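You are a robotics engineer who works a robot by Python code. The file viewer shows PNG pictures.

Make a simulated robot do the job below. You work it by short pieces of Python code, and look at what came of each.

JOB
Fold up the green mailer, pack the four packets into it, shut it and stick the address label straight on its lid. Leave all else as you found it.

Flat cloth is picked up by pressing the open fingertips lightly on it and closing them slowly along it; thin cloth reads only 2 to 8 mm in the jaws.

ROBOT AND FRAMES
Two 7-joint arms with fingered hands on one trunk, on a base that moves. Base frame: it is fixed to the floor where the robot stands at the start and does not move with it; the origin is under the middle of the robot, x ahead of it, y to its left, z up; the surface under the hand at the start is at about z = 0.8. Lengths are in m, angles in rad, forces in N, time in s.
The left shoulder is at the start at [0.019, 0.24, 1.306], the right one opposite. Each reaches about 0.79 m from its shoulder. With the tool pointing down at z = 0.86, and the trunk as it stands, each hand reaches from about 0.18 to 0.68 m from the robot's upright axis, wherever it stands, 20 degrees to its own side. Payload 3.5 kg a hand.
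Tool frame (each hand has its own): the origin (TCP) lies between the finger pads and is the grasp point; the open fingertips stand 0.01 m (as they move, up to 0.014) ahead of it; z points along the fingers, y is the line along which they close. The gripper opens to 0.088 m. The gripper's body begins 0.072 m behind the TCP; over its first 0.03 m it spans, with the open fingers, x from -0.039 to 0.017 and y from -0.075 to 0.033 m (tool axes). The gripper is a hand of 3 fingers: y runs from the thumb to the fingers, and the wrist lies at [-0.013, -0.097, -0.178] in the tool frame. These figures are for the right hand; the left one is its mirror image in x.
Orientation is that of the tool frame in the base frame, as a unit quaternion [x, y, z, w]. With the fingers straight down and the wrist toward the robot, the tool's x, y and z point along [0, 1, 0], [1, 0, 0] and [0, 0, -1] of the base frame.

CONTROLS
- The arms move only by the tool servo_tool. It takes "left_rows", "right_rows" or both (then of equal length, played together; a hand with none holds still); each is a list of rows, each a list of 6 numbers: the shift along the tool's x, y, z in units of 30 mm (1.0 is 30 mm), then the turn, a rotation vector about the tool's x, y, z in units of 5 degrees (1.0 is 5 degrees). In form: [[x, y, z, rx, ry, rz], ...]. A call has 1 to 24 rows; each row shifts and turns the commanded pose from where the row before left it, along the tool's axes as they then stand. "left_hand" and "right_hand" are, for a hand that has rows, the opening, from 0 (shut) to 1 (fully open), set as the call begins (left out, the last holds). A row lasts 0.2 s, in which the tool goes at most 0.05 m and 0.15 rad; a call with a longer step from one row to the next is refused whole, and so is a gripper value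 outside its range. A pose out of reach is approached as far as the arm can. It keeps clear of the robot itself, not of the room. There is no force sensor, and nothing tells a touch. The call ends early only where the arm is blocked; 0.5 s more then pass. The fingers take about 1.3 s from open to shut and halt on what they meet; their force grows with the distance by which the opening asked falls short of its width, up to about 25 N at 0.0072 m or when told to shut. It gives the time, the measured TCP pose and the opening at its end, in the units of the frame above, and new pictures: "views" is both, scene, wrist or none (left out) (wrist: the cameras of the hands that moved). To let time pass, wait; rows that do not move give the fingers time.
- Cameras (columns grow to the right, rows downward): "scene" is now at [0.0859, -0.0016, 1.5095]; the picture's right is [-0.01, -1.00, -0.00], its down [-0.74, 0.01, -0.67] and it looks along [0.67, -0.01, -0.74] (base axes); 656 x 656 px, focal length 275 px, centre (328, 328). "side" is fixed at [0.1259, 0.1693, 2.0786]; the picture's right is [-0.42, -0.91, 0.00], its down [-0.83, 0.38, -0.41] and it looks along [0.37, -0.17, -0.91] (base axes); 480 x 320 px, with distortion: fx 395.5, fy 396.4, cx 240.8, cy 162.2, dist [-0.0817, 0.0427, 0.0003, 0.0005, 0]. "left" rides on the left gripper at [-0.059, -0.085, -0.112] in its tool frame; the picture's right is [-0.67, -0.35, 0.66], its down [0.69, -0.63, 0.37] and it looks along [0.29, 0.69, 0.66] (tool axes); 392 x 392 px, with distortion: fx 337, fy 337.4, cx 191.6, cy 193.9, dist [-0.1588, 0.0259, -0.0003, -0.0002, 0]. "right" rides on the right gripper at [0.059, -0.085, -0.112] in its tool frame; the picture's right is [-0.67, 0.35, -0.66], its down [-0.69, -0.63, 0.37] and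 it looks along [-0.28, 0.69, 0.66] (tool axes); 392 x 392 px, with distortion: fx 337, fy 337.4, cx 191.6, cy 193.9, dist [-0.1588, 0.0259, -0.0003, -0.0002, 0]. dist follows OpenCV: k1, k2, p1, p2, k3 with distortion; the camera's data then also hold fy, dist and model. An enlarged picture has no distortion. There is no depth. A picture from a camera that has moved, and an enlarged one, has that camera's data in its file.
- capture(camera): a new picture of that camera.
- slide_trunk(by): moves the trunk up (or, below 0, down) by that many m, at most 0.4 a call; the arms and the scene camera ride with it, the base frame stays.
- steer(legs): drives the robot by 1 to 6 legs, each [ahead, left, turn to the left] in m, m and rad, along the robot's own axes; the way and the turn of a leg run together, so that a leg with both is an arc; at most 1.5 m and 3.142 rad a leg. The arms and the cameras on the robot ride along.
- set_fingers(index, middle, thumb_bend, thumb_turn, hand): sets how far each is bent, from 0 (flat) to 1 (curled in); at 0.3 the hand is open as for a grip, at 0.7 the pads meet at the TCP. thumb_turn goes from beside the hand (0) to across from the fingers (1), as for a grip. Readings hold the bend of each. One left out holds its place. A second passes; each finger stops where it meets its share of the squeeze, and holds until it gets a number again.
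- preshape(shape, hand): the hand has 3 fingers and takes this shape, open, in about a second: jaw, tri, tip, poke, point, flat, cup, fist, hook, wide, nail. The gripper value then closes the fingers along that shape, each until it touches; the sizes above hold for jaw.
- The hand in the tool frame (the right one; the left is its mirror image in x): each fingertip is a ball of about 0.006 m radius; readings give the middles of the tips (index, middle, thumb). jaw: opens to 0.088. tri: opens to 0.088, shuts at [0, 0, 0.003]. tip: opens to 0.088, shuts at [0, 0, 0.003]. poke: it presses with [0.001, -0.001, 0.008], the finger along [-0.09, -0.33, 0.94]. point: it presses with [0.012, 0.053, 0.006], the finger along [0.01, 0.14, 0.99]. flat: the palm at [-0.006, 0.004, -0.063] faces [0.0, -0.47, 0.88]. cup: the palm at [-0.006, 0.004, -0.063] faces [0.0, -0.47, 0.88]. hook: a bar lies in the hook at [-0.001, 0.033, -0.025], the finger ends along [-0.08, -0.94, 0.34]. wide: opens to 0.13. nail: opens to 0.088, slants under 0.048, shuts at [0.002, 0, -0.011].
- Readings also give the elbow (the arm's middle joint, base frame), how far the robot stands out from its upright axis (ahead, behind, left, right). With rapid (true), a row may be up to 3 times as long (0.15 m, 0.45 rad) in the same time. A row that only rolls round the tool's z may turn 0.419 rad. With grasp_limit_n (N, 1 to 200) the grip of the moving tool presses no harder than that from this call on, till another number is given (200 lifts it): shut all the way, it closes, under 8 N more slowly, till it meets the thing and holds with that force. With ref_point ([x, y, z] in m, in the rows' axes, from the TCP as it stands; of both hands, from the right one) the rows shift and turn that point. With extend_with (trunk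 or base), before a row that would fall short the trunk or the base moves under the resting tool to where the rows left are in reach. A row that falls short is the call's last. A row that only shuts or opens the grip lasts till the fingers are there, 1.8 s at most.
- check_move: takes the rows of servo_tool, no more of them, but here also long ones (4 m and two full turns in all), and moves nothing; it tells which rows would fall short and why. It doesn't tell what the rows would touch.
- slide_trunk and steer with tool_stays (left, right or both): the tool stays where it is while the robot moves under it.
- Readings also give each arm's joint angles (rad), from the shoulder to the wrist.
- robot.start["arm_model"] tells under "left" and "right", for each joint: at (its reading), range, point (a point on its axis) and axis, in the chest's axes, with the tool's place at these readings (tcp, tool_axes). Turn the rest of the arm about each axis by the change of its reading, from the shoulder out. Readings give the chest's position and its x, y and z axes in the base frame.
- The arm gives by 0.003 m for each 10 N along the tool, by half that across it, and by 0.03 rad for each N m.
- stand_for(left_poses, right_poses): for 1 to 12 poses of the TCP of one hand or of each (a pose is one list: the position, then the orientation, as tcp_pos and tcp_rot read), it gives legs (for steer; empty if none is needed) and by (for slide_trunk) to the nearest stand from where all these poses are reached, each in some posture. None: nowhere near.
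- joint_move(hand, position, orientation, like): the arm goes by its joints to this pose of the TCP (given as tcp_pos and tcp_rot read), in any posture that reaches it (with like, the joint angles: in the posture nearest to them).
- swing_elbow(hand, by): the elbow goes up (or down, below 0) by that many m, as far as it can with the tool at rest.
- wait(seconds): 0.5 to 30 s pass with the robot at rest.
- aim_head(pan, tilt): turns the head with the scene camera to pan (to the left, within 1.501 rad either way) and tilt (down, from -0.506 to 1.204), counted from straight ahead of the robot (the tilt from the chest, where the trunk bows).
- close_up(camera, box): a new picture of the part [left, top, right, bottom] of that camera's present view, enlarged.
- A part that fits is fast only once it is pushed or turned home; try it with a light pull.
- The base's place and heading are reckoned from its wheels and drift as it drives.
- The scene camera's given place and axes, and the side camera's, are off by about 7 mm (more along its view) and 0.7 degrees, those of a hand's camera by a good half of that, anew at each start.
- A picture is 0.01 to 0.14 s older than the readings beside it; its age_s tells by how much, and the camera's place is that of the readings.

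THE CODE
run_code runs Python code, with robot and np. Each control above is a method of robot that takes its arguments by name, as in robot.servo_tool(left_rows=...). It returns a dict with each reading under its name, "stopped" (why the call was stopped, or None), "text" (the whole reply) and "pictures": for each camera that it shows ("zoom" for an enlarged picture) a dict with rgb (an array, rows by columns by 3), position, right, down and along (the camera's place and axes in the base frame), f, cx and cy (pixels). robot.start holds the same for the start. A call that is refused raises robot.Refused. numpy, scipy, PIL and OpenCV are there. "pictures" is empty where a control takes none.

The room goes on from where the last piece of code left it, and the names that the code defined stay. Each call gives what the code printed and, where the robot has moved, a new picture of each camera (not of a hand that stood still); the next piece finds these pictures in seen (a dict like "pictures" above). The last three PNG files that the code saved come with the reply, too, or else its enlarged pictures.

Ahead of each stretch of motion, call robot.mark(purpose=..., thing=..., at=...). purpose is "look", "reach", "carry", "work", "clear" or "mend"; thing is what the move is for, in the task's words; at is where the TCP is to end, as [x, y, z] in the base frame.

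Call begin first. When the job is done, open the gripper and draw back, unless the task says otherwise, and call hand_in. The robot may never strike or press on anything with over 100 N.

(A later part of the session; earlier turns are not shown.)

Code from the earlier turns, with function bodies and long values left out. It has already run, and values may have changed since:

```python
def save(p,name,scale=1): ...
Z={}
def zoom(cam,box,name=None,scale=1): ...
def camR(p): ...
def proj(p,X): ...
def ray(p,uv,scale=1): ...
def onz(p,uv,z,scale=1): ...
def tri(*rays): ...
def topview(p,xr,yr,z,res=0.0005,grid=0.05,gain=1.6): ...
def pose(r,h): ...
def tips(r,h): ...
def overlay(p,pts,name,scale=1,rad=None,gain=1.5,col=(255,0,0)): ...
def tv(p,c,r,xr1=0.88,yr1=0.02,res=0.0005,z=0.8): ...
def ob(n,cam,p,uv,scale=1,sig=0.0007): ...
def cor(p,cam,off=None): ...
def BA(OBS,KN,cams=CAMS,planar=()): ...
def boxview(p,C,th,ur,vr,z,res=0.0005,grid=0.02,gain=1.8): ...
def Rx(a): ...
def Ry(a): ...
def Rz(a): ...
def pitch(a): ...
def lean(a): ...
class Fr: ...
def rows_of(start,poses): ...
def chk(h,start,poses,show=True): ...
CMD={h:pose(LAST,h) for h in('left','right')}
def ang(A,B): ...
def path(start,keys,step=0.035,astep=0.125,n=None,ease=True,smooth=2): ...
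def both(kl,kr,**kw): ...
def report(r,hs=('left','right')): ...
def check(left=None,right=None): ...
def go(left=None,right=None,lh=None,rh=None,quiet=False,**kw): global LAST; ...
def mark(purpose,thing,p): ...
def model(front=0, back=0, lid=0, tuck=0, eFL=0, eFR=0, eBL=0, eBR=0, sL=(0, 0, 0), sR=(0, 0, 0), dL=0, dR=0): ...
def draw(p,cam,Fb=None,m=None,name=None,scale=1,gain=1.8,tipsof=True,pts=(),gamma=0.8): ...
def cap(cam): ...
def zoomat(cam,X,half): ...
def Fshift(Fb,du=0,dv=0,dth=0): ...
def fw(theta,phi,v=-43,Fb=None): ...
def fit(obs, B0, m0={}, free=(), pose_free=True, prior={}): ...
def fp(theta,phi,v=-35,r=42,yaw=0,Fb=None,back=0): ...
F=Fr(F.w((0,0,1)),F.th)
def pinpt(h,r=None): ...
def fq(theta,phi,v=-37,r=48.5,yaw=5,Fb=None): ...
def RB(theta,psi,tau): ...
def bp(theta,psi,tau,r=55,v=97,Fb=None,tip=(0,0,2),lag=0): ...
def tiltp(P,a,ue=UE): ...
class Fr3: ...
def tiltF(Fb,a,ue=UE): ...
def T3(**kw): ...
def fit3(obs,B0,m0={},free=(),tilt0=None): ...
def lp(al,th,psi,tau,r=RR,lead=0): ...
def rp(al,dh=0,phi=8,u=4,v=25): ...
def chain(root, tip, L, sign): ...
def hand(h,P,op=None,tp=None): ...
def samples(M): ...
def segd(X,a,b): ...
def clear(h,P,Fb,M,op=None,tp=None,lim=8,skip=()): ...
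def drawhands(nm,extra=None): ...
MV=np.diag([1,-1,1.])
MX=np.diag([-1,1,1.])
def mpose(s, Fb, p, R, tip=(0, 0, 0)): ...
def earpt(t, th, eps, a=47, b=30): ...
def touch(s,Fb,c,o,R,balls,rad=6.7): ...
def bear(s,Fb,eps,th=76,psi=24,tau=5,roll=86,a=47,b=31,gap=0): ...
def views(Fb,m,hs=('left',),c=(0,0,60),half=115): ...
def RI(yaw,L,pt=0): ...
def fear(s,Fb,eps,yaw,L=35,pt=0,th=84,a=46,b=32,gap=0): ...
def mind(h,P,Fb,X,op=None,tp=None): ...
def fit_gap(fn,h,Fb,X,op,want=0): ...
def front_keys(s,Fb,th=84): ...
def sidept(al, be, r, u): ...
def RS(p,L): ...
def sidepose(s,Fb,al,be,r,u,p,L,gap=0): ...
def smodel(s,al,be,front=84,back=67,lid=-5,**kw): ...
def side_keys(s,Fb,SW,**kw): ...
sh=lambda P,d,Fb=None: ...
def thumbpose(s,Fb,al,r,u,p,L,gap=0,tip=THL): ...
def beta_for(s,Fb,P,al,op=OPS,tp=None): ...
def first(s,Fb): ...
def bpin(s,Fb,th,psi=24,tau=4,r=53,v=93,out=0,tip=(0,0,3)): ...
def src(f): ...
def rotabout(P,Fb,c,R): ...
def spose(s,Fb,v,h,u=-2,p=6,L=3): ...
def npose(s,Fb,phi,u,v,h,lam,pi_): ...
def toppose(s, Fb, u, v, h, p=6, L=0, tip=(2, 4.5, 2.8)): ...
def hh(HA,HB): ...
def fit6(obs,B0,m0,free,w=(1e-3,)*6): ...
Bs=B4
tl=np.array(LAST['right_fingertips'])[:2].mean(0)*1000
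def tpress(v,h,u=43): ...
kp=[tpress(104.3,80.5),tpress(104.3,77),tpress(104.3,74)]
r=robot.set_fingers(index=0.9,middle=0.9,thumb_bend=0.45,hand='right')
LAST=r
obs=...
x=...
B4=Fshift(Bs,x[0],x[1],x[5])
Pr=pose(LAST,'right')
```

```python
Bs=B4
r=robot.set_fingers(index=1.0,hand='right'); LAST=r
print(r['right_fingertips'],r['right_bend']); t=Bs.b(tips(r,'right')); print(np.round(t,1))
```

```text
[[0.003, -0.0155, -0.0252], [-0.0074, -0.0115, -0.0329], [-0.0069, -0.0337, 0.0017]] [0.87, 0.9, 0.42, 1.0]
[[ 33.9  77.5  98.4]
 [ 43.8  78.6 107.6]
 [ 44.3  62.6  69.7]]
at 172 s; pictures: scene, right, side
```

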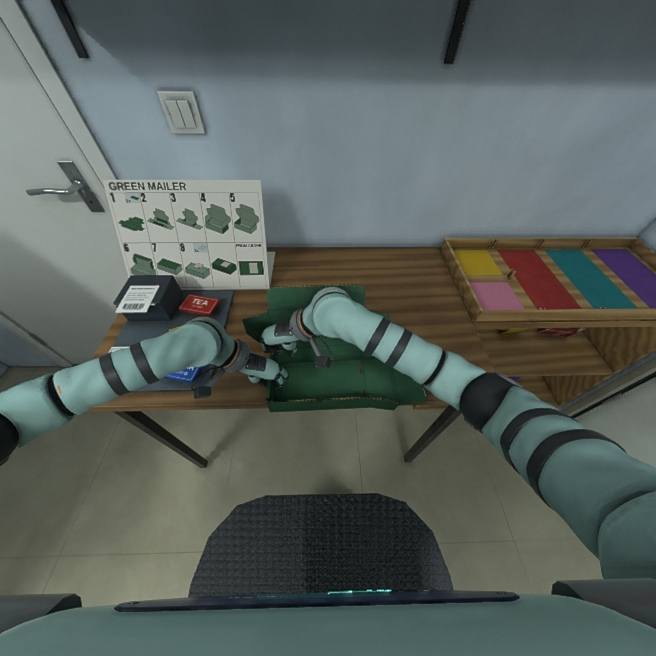

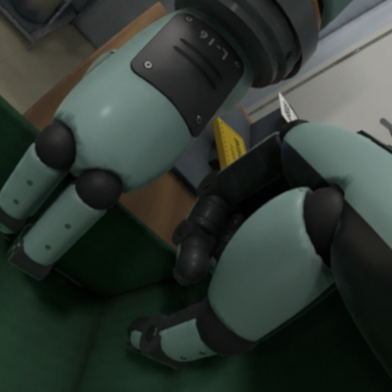

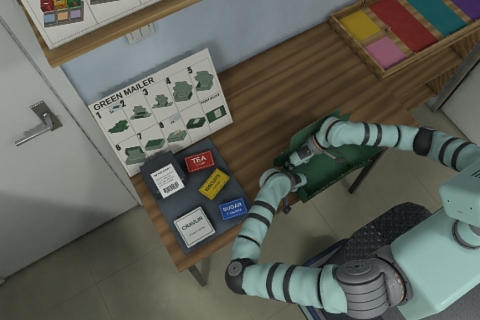

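```python
r=robot.wait(seconds=0.8); LAST=r
print(r['right_fingertips'],r['right_bend']); t=Bs.b(tips(r,'right')); print(np.round(t,1))
draw(zoomat('right',Bs.w((40,100,80)),100),'right',None,None,'c',2.5,4,tipsof=True,gamma=0.7)
draw(zoomat('scene',Bs.w((35,100,90)),22),'scene',None,None,'b',1.6,gain=2.6,tipsof=True,gamma=0.7)
draw(zoomat('side',Bs.w((30,100,90)),14),'side',None,None,'s',2.5,gain=2.4,tipsof=False)
```

```text
[[0.0035, -0.0131, -0.0368], [-0.0074, -0.0115, -0.0329], [-0.0069, -0.0337, 0.0017]] [0.93, 0.9, 0.4, 1.0]
[[ 32.4  78.1 110.1]
 [ 43.8  78.6 107.6]
 [ 44.3  62.6  69.7]]
at 173 s; pictures: scene, right, side, c.png, b.png, s.png
```

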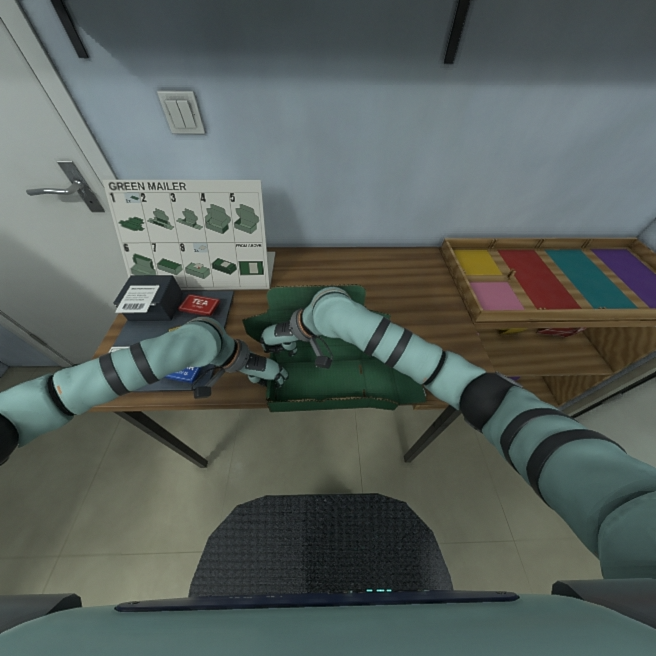

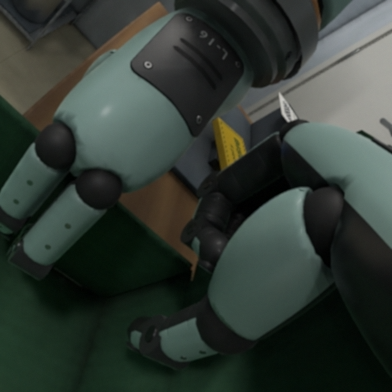

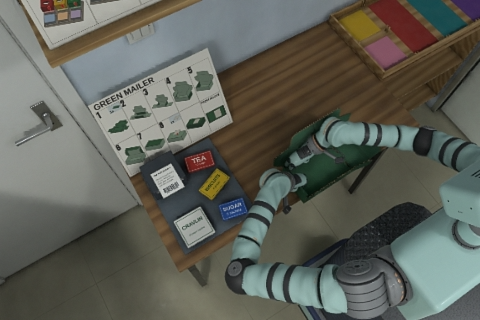

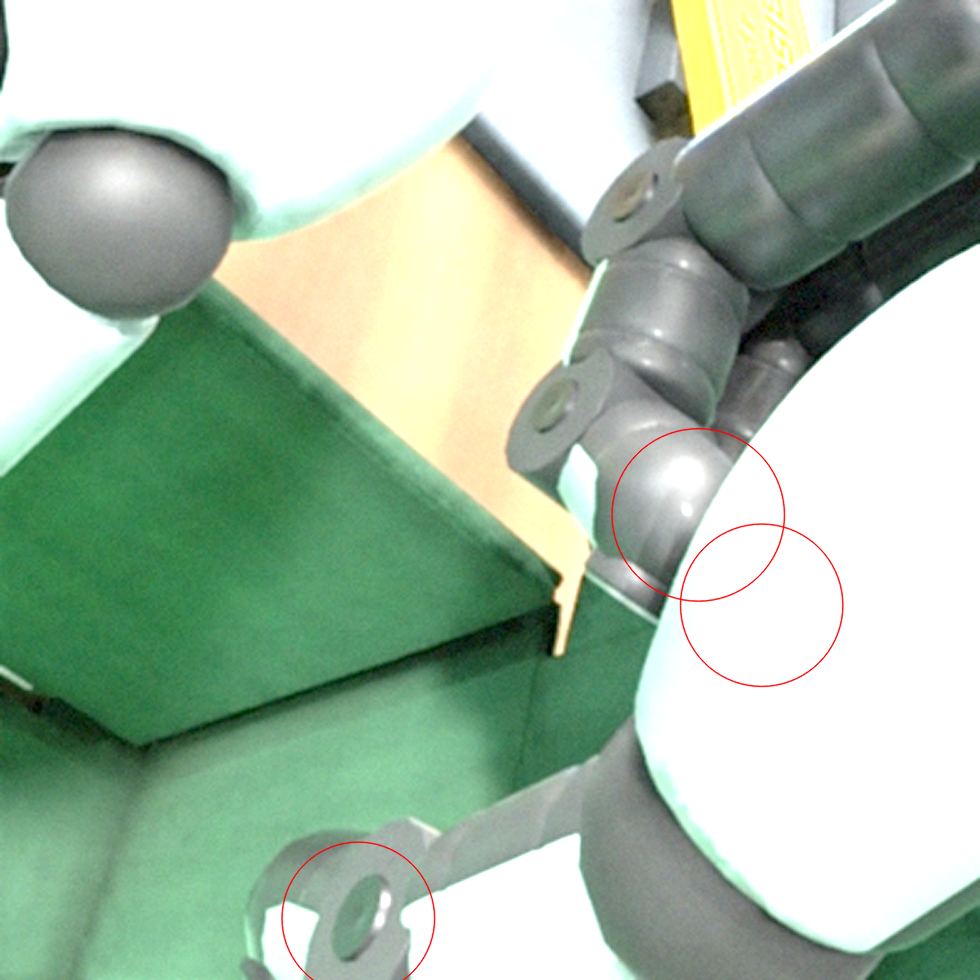

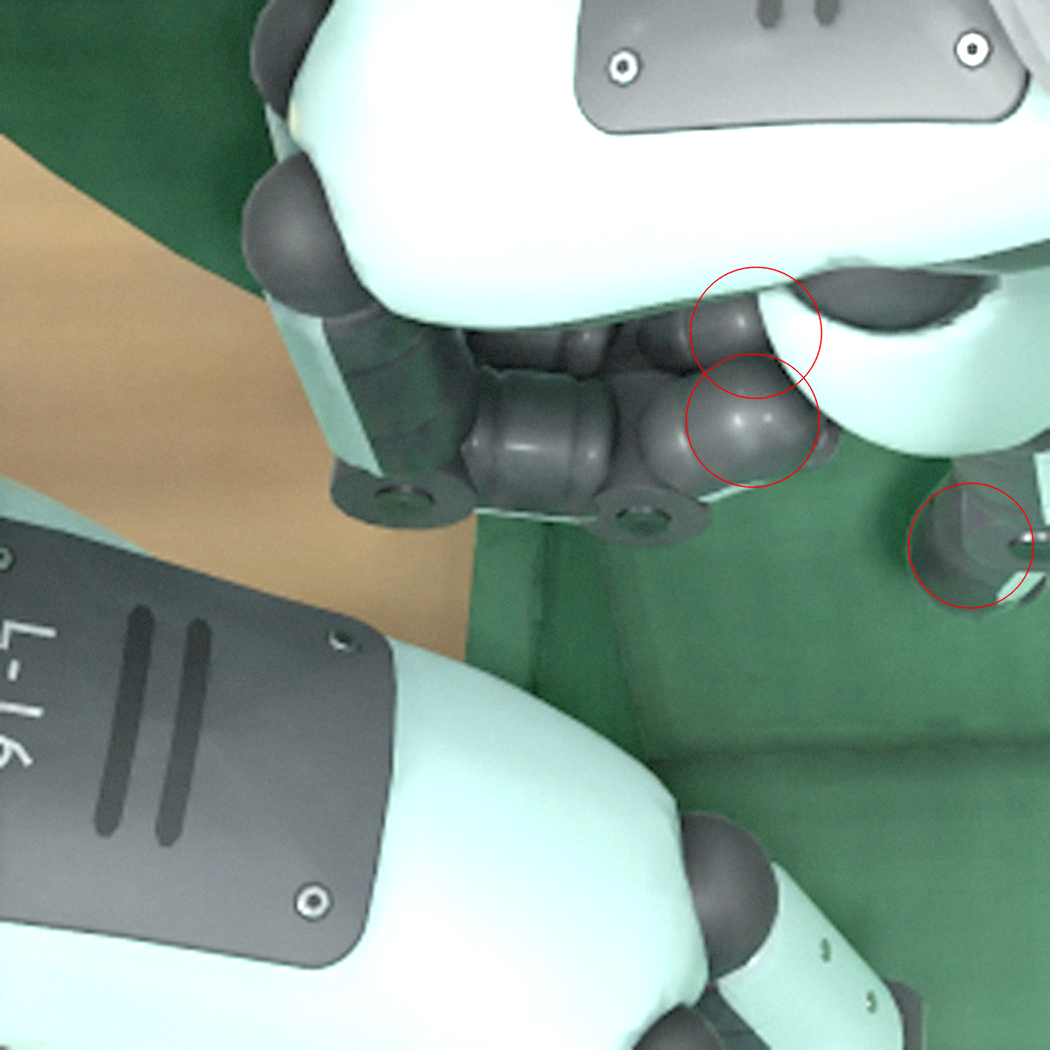

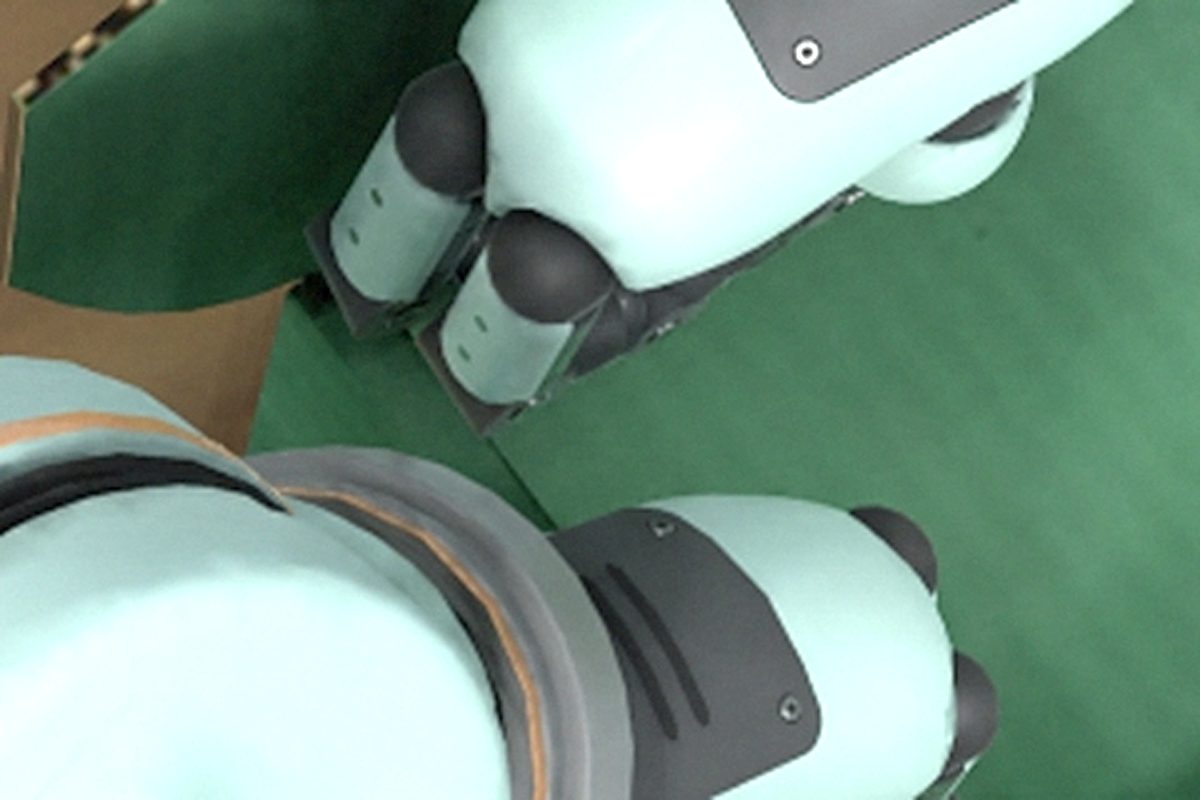

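```python
Pr=pose(LAST,'right')
for n,b_,c_ in[('iPIP',(403,497),(633,197)),('iDIP',(643,519),(553,405))]:
    print(n,end=' '); X=T3(b=b_,c=c_); print('   box',np.round(Bs.b(X),1),'tool',np.round((X-Pr[0])@Pr[1]*1000,1))
print(np.round(Bs.b(Pr[0]),1), np.round(Bs.R.T@Pr[1],2))
```

```text
iPIP [-10.1 105.2 105.5] [1.1 1.1]
   box [ 27.6 109.9 105.5] tool [ 13.6  16.5 -27.7]
iDIP [-9.  84.6 99.8] [1. 1.]
   box [28.  89.3 99.8] tool [ 10.5  -4.6 -25.4]
[42.  96.2 76.7] [[-0.98  0.14  0.12]
 [ 0.15  0.97  0.16]
 [-0.09  0.18 -0.98]]
at 173 s; pictures: none, as the robot has not moved
```

```python
KN=np.array([-2,6,-18.5])
def kpress(s,Fb,h,u=42,v=104.8,p=7,L=2): return mpose(-s,Fb,(u,-v,h),RS(p,L),MX@KN)
kp=[kpress(1,Bs,80),kpress(1,Bs,73),kpress(1,Bs,68),kpress(1,Bs,63),kpress(1,Bs,59)]
print([np.round(Bs.b(p[0]),1) for p in kp])
mark('work','top of the left wall of the green mailer',kp[-1])
go(right=path(CMD['right'],kp[:1],step=0.012,astep=0.1,ease=False)+kp[1:]); report(LAST,('left',))
print(LAST['right_fingertips'],LAST['right_bend'])
draw(zoomat('scene',Bs.w((-50,95,35)),17),'scene',None,None,'b',1.6,gain=2.8,tipsof=False,gamma=0.7)
draw(zoomat('right',Bs.w((40,100,35)),110),'right',None,None,'c',2.5,5,tipsof=False,gamma=0.7)
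draw(zoomat('left',Bs.w((-58,103,66)),55),'left',None,None,'a',2.5,3.5,tipsof=False)
```

```text
[array([42.3, 99.5, 61.2]), array([42.3, 99.5, 54.2]), array([42.3, 99.5, 49.2]), array([42.3, 99.5, 44.2]), array([42.3, 99.5, 40.2])]
right tcp [ 4.2 97.5 50. ] err [-0.7  2.3  9.8] rot [ 0.3 -0.4 -0. ] w 0.0444 tips [[-6.6, 90.9, 98.0], [6.8, 83.5, 85.7], [12.3, 64.1, 47.9]] elb [-169. -245.  224.]
left tcp [-46.1 104.3  24.4] err [ 1.8 -2.1  1.6] rot [-0.1 -0.5  0.1] w 0.0116 tips [[-50.3, 93.2, 20.4], [-36.8, 92.2, 23.8], [-47.0, 109.2, 24.1]] elb [-232.  424.  250.]
[[0.0047, -0.0043, -0.0492], [-0.0068, -0.0126, -0.0357], [-0.0069, -0.0337, 0.0017]] [1.0, 0.91, 0.37, 1.0]
at 175 s; pictures: scene, right, side, b.png, c.png, a.png
```

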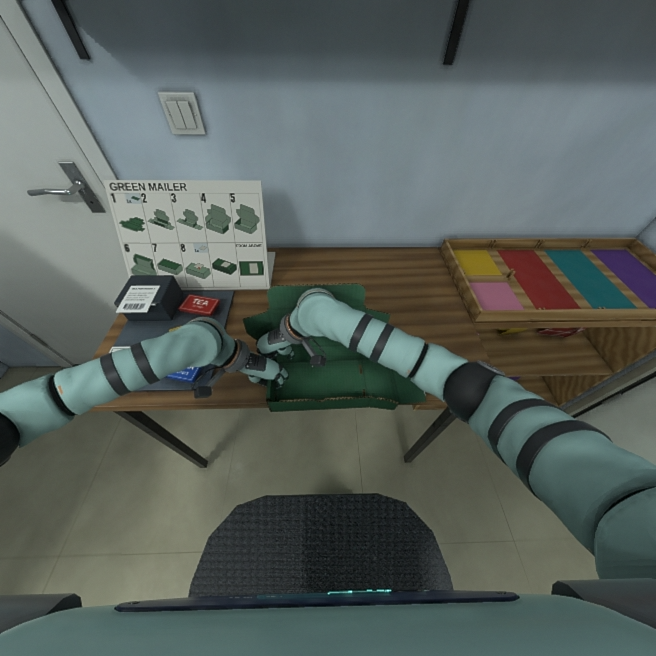

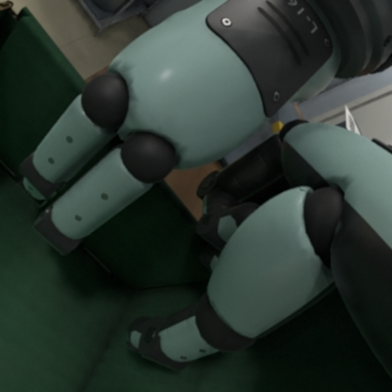

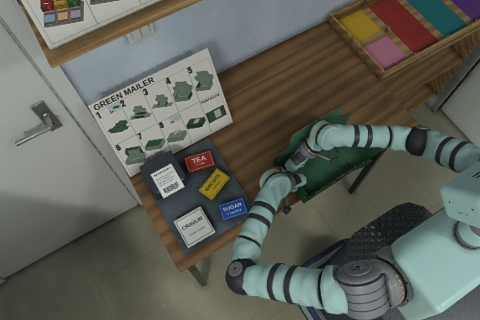

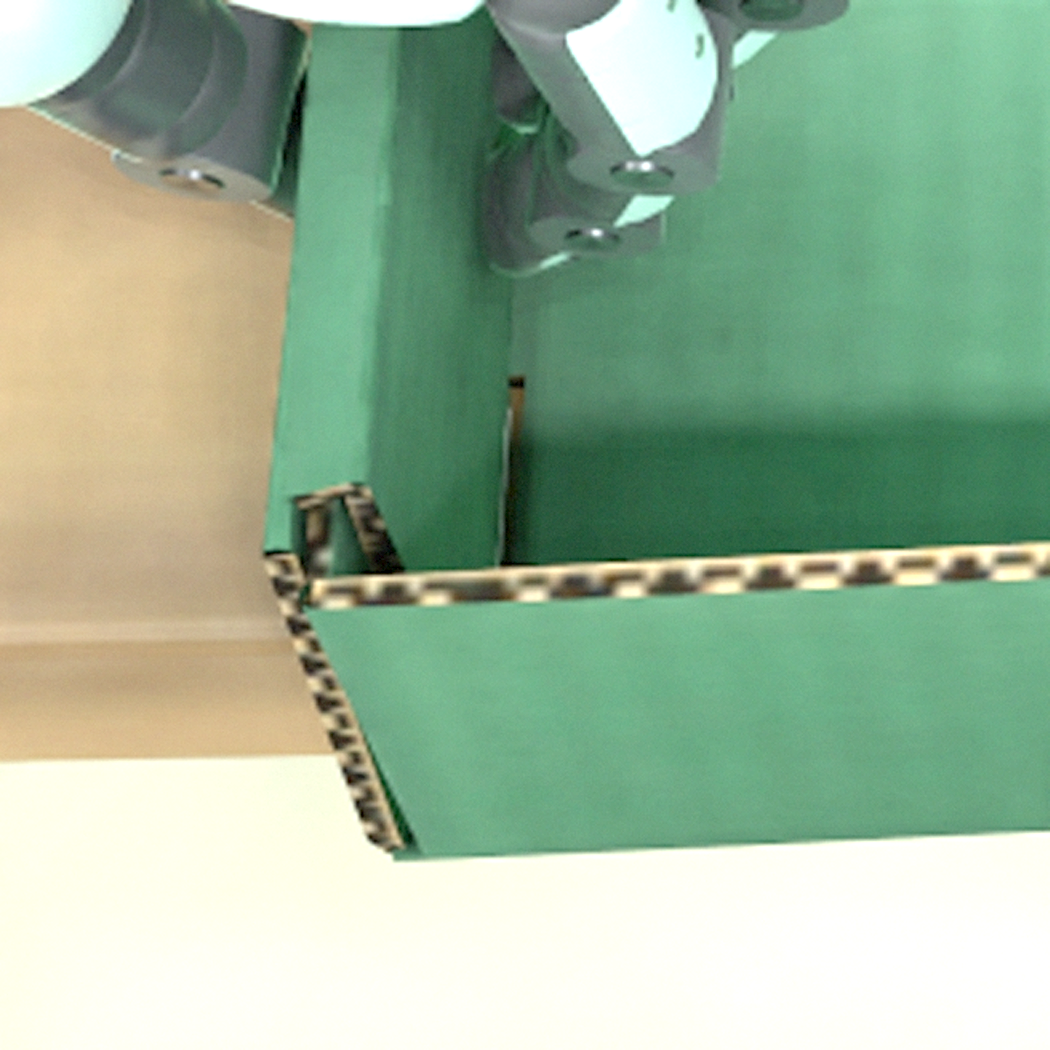

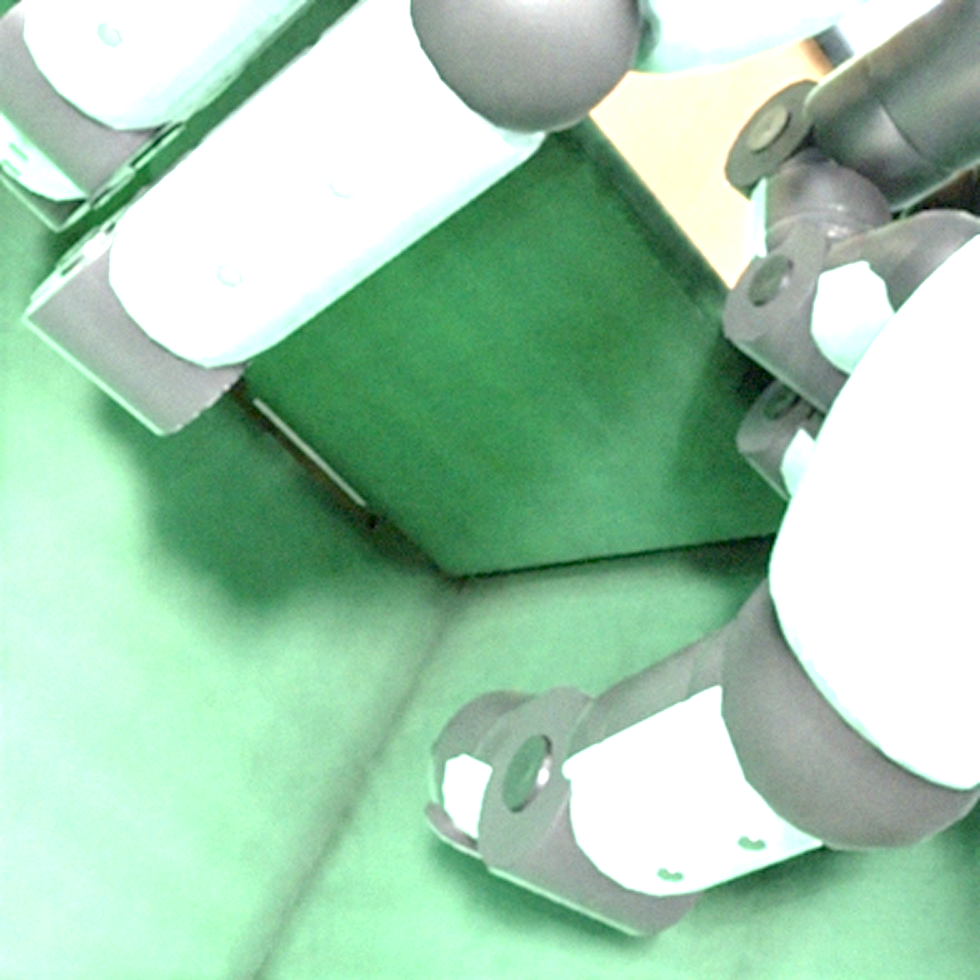

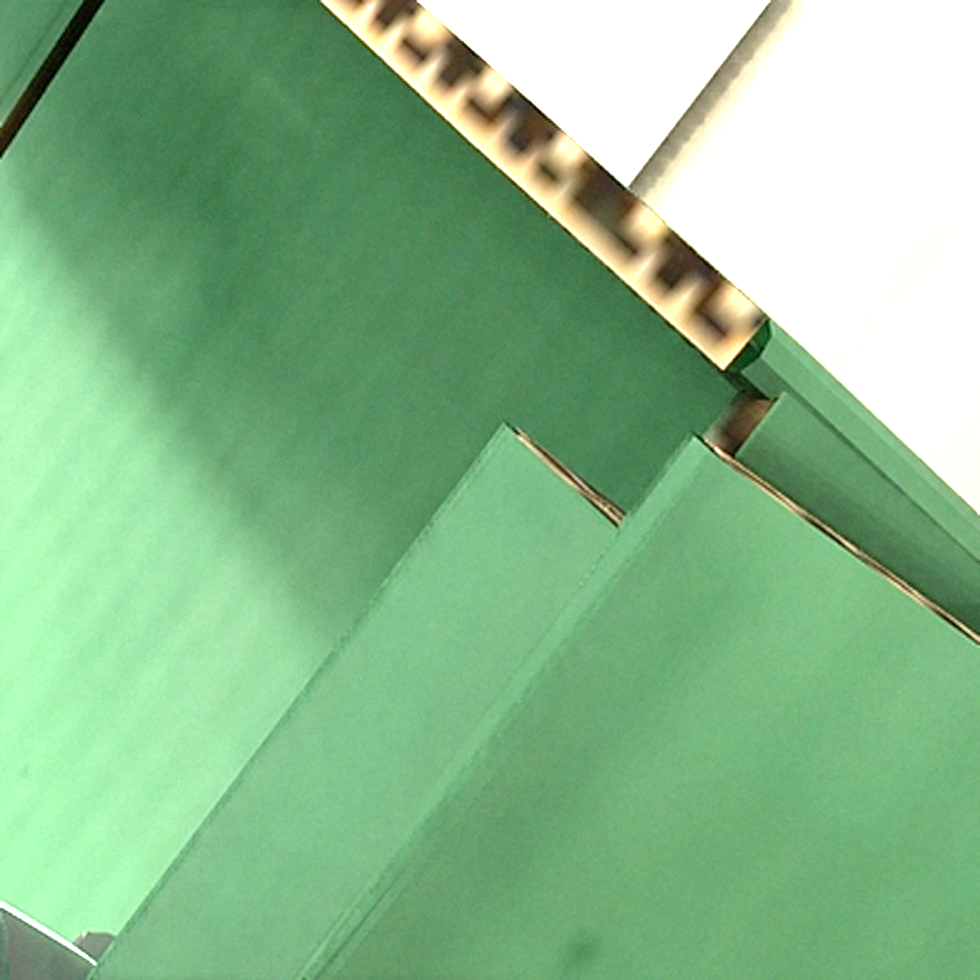

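```python
print(LAST['text'])
for n,b_,a_ in[('inner hinge',(358,487),(508,427)),('strip start',(292,499),(619,527)),('outer top',(267,553),(714,447))]:
    print(n,end=' '); X=T3(b=b_,a=a_); print('   box',np.round(Bs.b(X),1))
draw(zoomat('right',Bs.w((40,104,3)),33),'right',None,None,'c',2.5,8,tipsof=False,gamma=0.7)
draw(zoomat('scene',Bs.w((-30,104,3)),8),'scene',None,None,'e',1.2,gain=4,tipsof=False,gamma=0.7)
draw(zoomat('left',Bs.w((62,108,55)),60),'left',None,None,'f',2.5,3.5,tipsof=False)
```

```text
t: 174.6
left_tcp_pos: [0.4752, -0.185, 0.8244]
left_tcp_rot: [0.997, 0.062, 0.048, -0.001]
left_gripper_width: 0.0116
left_shape: jaw
left_bend: [0.66, 0.66, 0.67, 1.0]
left_fingertips: [[-0.0046, 0.0111, 0.0036], [0.0092, 0.0121, 0.0015], [-0.0009, -0.0049, 0.0002]]
left_joint angles: [0.71, 0.871, -0.963, 1.803, 1.653, -1.045, -0.497]
left_elbow: [0.252, 0.1094, 1.0501]
right_tcp_pos: [0.5259, -0.1856, 0.85]
right_tcp_rot: [-0.076, 0.995, 0.025, 0.063]
right_gripper_width: 0.0444
right_shape: fingers
right_bend: [1.0, 0.91, 0.37, 1.0]
right_fingertips: [[0.0047, -0.0043, -0.0492], [-0.0068, -0.0126, -0.0357], [-0.0069, -0.0337, 0.0017]]
right_joint angles: [0.962, 0.197, -0.918, 1.295, 1.438, -1.19, -0.358]
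right_elbow: [0.3963, -0.5464, 1.0238]
right joints allow a turn about the tool's z of: [1.396, -1.047]
trunk travel left (down, up): [-0.28, 0.175]
robot x, y, heading: [0.0813, -0.3492, 0.111]
stands out: [0.507, 0.23, 0.505, 0.31]
chest position: [0.0772, -0.3454, 1.2047]
chest axes: [[0.9901, 0.113, -0.0829], [-0.1134, 0.9935, -0.0007], [0.0823, 0.0101, 0.9966]]
head pan, tilt: [-0.009, 0.815]
inner hinge [-98.   96.5  68.3] [0.4 0.4]
   box [-60.5 104.1  68.3]
strip start [-98.  102.2  65.9] [0.6 0.6]
   box [-60.4 109.8  65.9]
outer top [-102.5  103.7   65.9] [0.5 0.5]
   box [-64.8 111.5  65.9]
at 175 s; pictures: c.png, e.png, f.png
```

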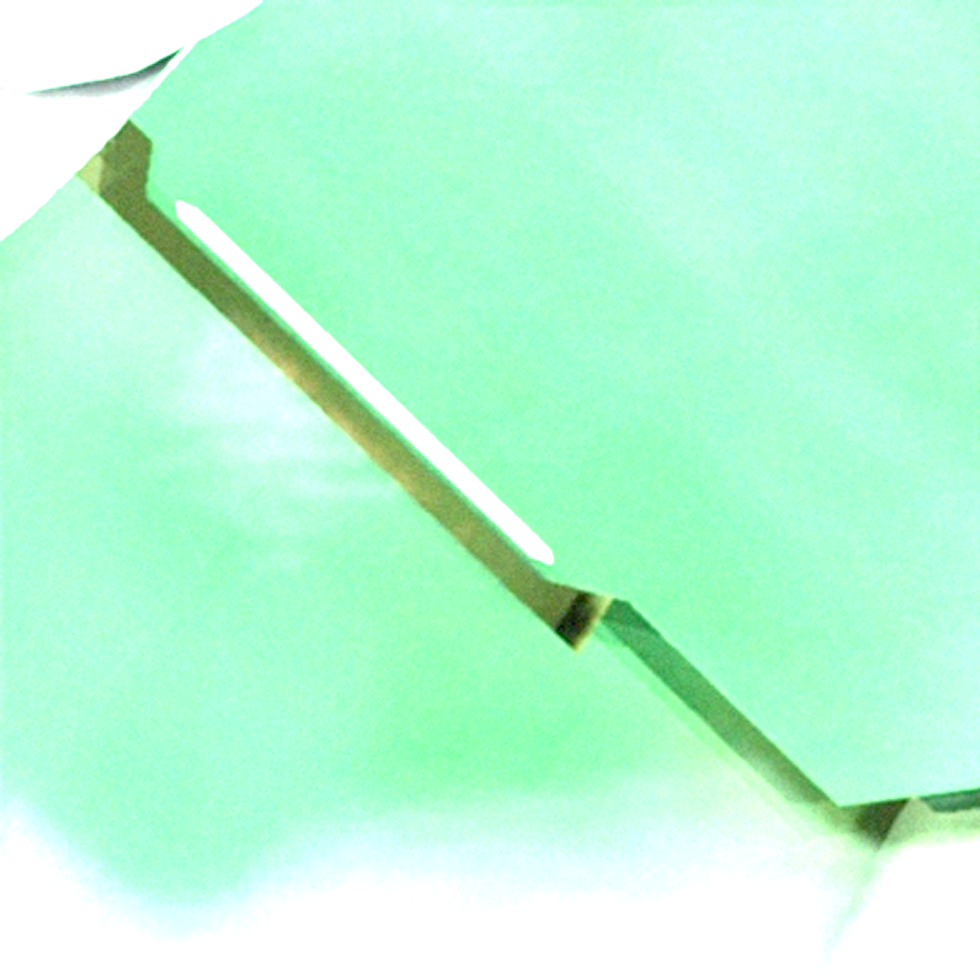

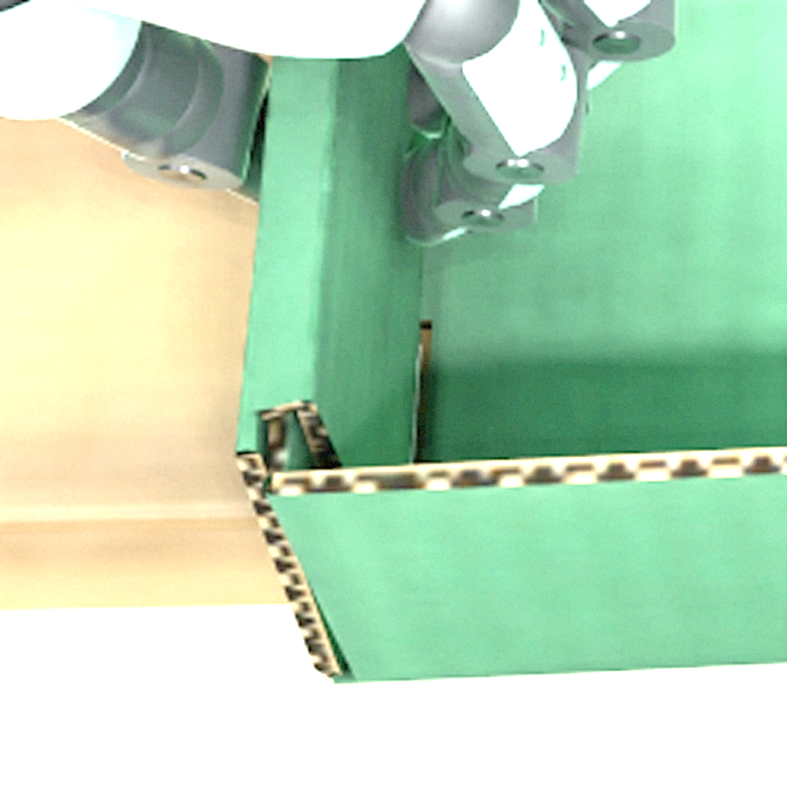

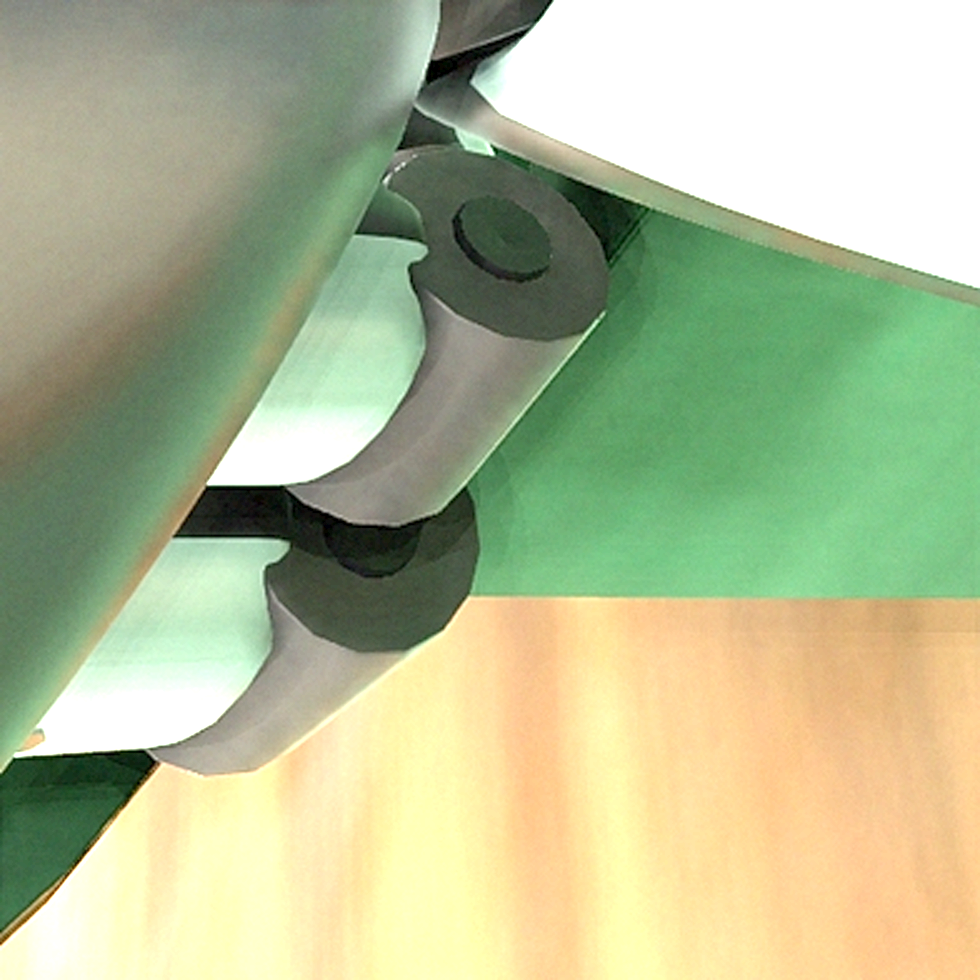

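```python
go(left=[CMD['left'],CMD['left'],CMD['left']],lh=0.0,grasp_limit_n=8); report(LAST,('right',))
print([k for k in LAST.keys() if k not in ('pictures','text')][:6]); print(LAST['text'][:120])
def tabs_look(s=1):
    draw(zoomat('scene',Bs.w((-45,100*s,35)),17),'scene',None,None,'b',1.6,gain=2.8,tipsof=False,gamma=0.7)
    draw(zoomat('right' if s>0 else 'left',Bs.w((40,104*s,3)),33),'right' if s>0 else 'left',None,None,'c',2.5,5,tipsof=False,gamma=0.7)
    draw(zoomat('left' if s>0 else 'right',Bs.w((-58,103*s,66)),55),'left' if s>0 else 'right',None,None,'a',2.5,3.5,tipsof=False)
tabs_look()
```

```text
left tcp [-45.9 104.9  23.7] err [ 1.9 -1.5  0.9] rot [-0.  -0.4 -0. ] w 0.0127 tips [[-52.3, 93.0, 19.7], [-37.9, 93.0, 21.2], [-47.2, 112.3, 22.6]] elb [-232.  424.  250.]
right tcp [ 3.4 95.7 51.3] err [-1.5  0.5 11.1] rot [ 0.5 -0.7 -0. ] w 0.0444 tips [[-7.6, 88.9, 99.2], [4.9, 83.6, 83.8], [11.6, 62.3, 49.1]] elb [-170. -245.  223.]
['stopped', 't', 'left_tcp_pos', 'left_tcp_rot', 'left_gripper_width', 'left_shape']
t: 175.7
left_tcp_pos: [0.4753, -0.1844, 0.8237]
left_tcp_rot: [0.997, 0.061, 0.047, -0.001]
left_gripper_width: 0.0127
at 176 s; pictures: scene, side, b.png, c.png, a.png
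```

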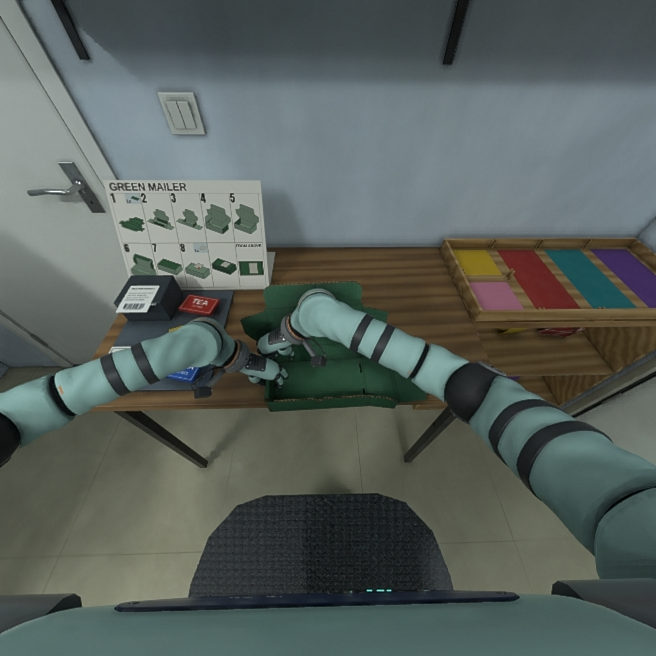

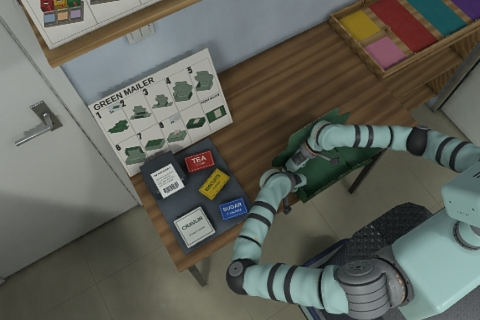

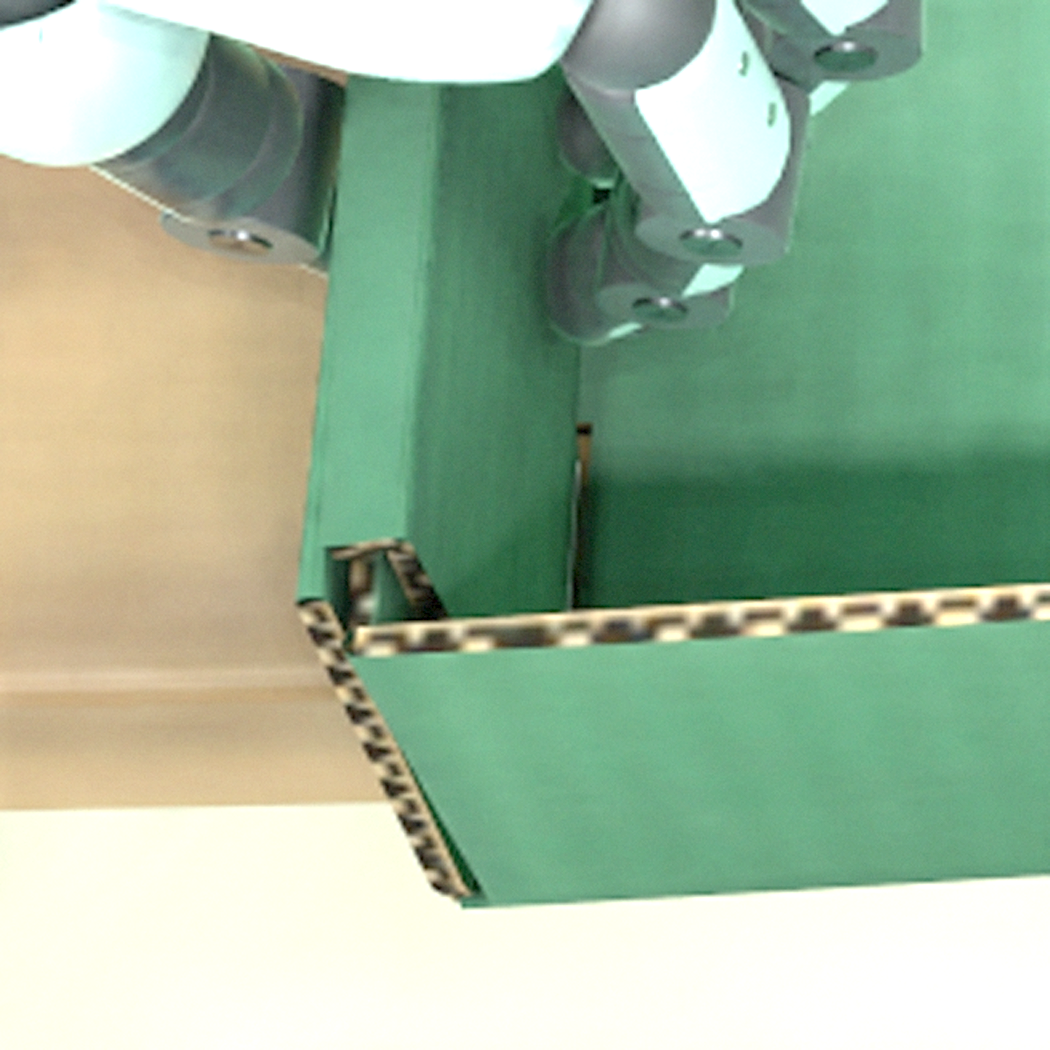

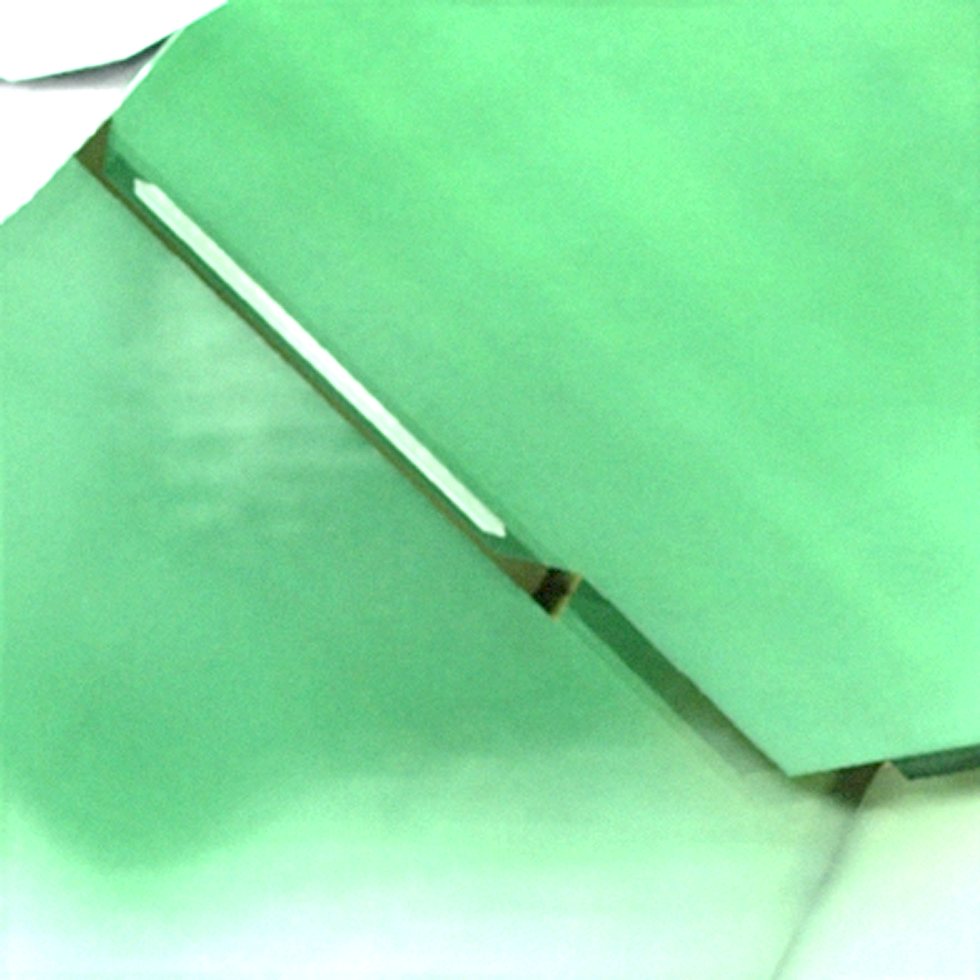

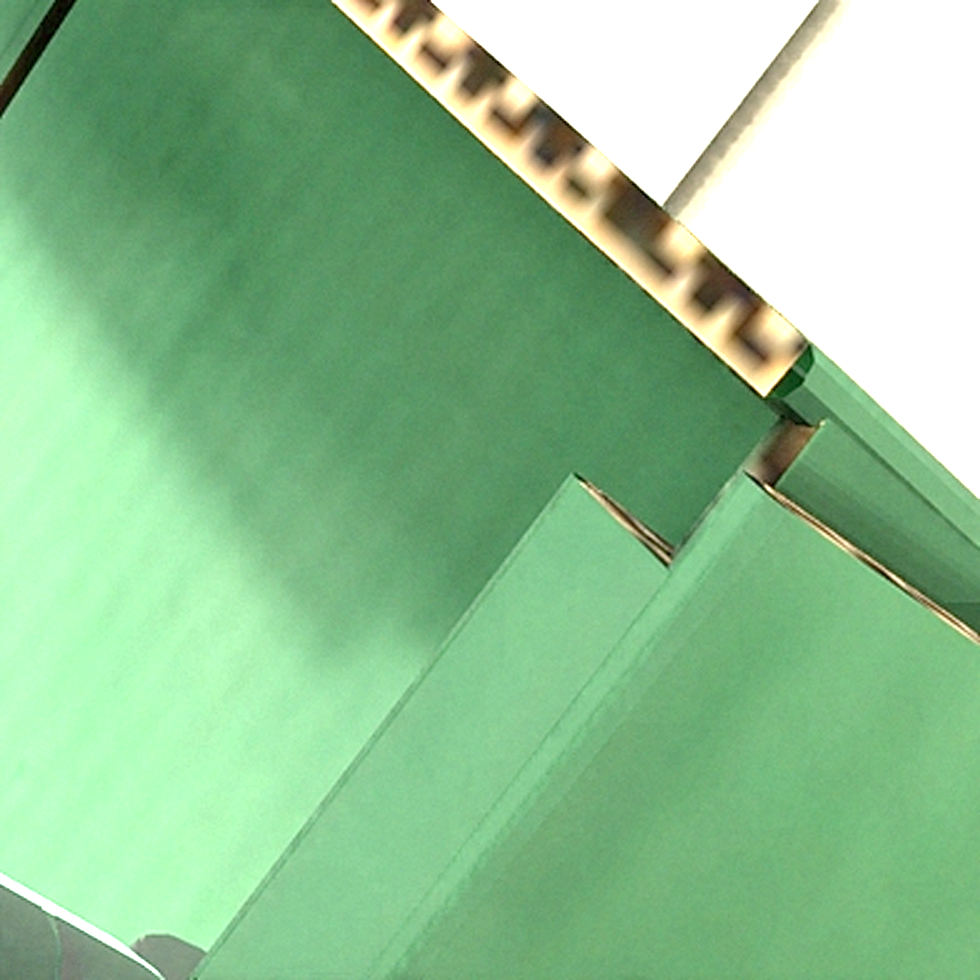

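```python
print(LAST['text'])
print(robot.start.keys()); print(robot.start['text'][:1500])
for n,b_,a_ in[('inner hinge',(402,541),(576,474)),('strip start',(326,548),(669,567)),('outer top',(300,601),(769,487))]:
    print(n,end=' '); X=T3(b=b_,a=a_); print('   box',np.round(Bs.b(X),1))
```

```text
t: 175.7
left_tcp_pos: [0.4753, -0.1844, 0.8237]
left_tcp_rot: [0.997, 0.061, 0.047, -0.001]
left_gripper_width: 0.0127
left_shape: jaw
left_bend: [0.66, 0.65, 0.65, 1.0]
left_fingertips: [[-0.0067, 0.0119, 0.0034], [0.0077, 0.0119, 0.0033], [-0.0014, -0.0074, 0.0009]]
left_joint angles: [0.71, 0.869, -0.965, 1.799, 1.655, -1.045, -0.503]
left_elbow: [0.252, 0.1094, 1.0501]
right_tcp_pos: [0.5254, -0.1875, 0.8513]
right_tcp_rot: [-0.076, 0.995, 0.027, 0.065]
right_gripper_width: 0.0444
right_shape: fingers
right_bend: [1.0, 0.9, 0.36, 1.0]
right_fingertips: [[0.0047, -0.0043, -0.0492], [-0.0055, -0.0107, -0.0326], [-0.0069, -0.0337, 0.0017]]
right_joint angles: [0.956, 0.201, -0.918, 1.3, 1.436, -1.187, -0.36]
right_elbow: [0.3954, -0.5464, 1.0227]
left joints allow a turn about the tool's z of: [1.396, -2.443]
trunk travel left (down, up): [-0.28, 0.175]
robot x, y, heading: [0.0812, -0.3493, 0.111]
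stands out: [0.506, 0.23, 0.504, 0.311]
chest position: [0.077, -0.3483, 1.2034]
chest axes: [[0.9902, 0.113, -0.0827], [-0.1133, 0.9936, 0.0001], [0.0822, 0.0092, 0.9966]]
head pan, tilt: [-0.009, 0.815]
dict_keys(['stopped', 'text', 't', 'left_tcp_pos', 'left_tcp_rot', 'left_gripper_width', 'left_shape', 'left_bend', 'left_fingertips', 'left_joint angles', 'left_elbow', 'right_tcp_pos', 'right_tcp_rot', 'right_gripper_width', 'right_shape', 'right_bend', 'right_fingertips', 'right_joint angles', 'right_elbow', 'trunk travel left (down, up)', 'robot x, y, heading', 'stands out', 'chest position', 'chest axes', 'head pan, tilt', 'pictures', 'arm_model'])
t: 0.0
left_tcp_pos: [0.3831, 0.1279, 1.0403]
left_tcp_rot: [0.707, 0.707, 0.0, 0.0]
left_gripper_width: 0.0876
left_shape: jaw
left_bend: [0.3, 0.3, 0.3, 0.97]
left_fingertips: [[-0.005, 0.0493, 0.0013], [0.0092, 0.0495, 0.0031], [0.0002, -0.0498, 0.0016]]
left_joint angles: [0.182, -0.113, -0.267, 2.279, 0.585, -2.304, 1.012]
left_elbow: [0.0904, 0.1993, 1.0152]
right_tcp_pos: [0.4466, -0.2638, 1.0575]
right_tcp_rot: [0.707, 0.707, -0.001, -0.001]
right_gripper_width: 0.0875
right_shape: jaw
right_bend: [0.3, 0.3, 0.3, 0.97]
right_fingertips: [[0.005, 0.0493, 0.0018], [-0.0094, 0.0502, 0.0031], [0.0, -0.0497, 0.001]]
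right_joint angles: [0.342, 0.216, 0.105, 2.124, 1.009, -2.26, 0.918]
right_elbow: [0.1469, -0.2987, 1.0381]
trunk travel left (down, up): [-0.38, 0.075]
robot x, y, heading: [0.0016, 0.002, -0.0]
stands out: [0.512, 0.23, 0.301, 0.355]
chest position: [-0.0234, -0.0012, 1.3072]
chest axes: [[0.9998, 0.0, -0.0176], [0.0, 1.0, 0.0005], [0.0176, -0.0005, 0.9998]]
head pan, tilt: [-0.009, 0.815]
inner hinge [-98.1  98.7  66.5] [0.7 0.7]
   box [-60.6 106.2  66.5]
strip start [-98.2 105.   65.4] [0.8 0.8]
   box [-60.5 112.6  65.4]
outer top [-102.7  106.6   65.4] [0.8 0.8]
   box [-64.9 114.3  65.4]
at 176 s; pictures: none, as the robot has not moved
```

```python
kp=[kpress(1,Bs,60,v=104.8,L=9),kpress(1,Bs,60,v=104.8,L=16),kpress(1,Bs,60,v=104.8,L=16)]
mark('work','top of the left wall of the green mailer',kp[-1])
go(right=kp); print(LAST['right_fingertips'])
tabs_look()
for n in 'bca': Z[n+'1']=Z[n]
import shutil; shutil.copy('c.png','c1.png')
```

```text
right tcp [  3.7 100.3  49.3] err [-1.1  0.4  8.8] rot [ 0.4 -0.3  0.1] w 0.0444 tips [[-6.6, 82.2, 94.3], [7.3, 80.6, 77.8], [11.9, 68.5, 39.0]] elb [-193. -260.  198.]
[[0.0047, -0.0043, -0.0492], [-0.0071, -0.0109, -0.0323], [-0.0069, -0.0337, 0.0017]]
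at 177 s; pictures: scene, right, side, c.png, a.png, c1.png
```

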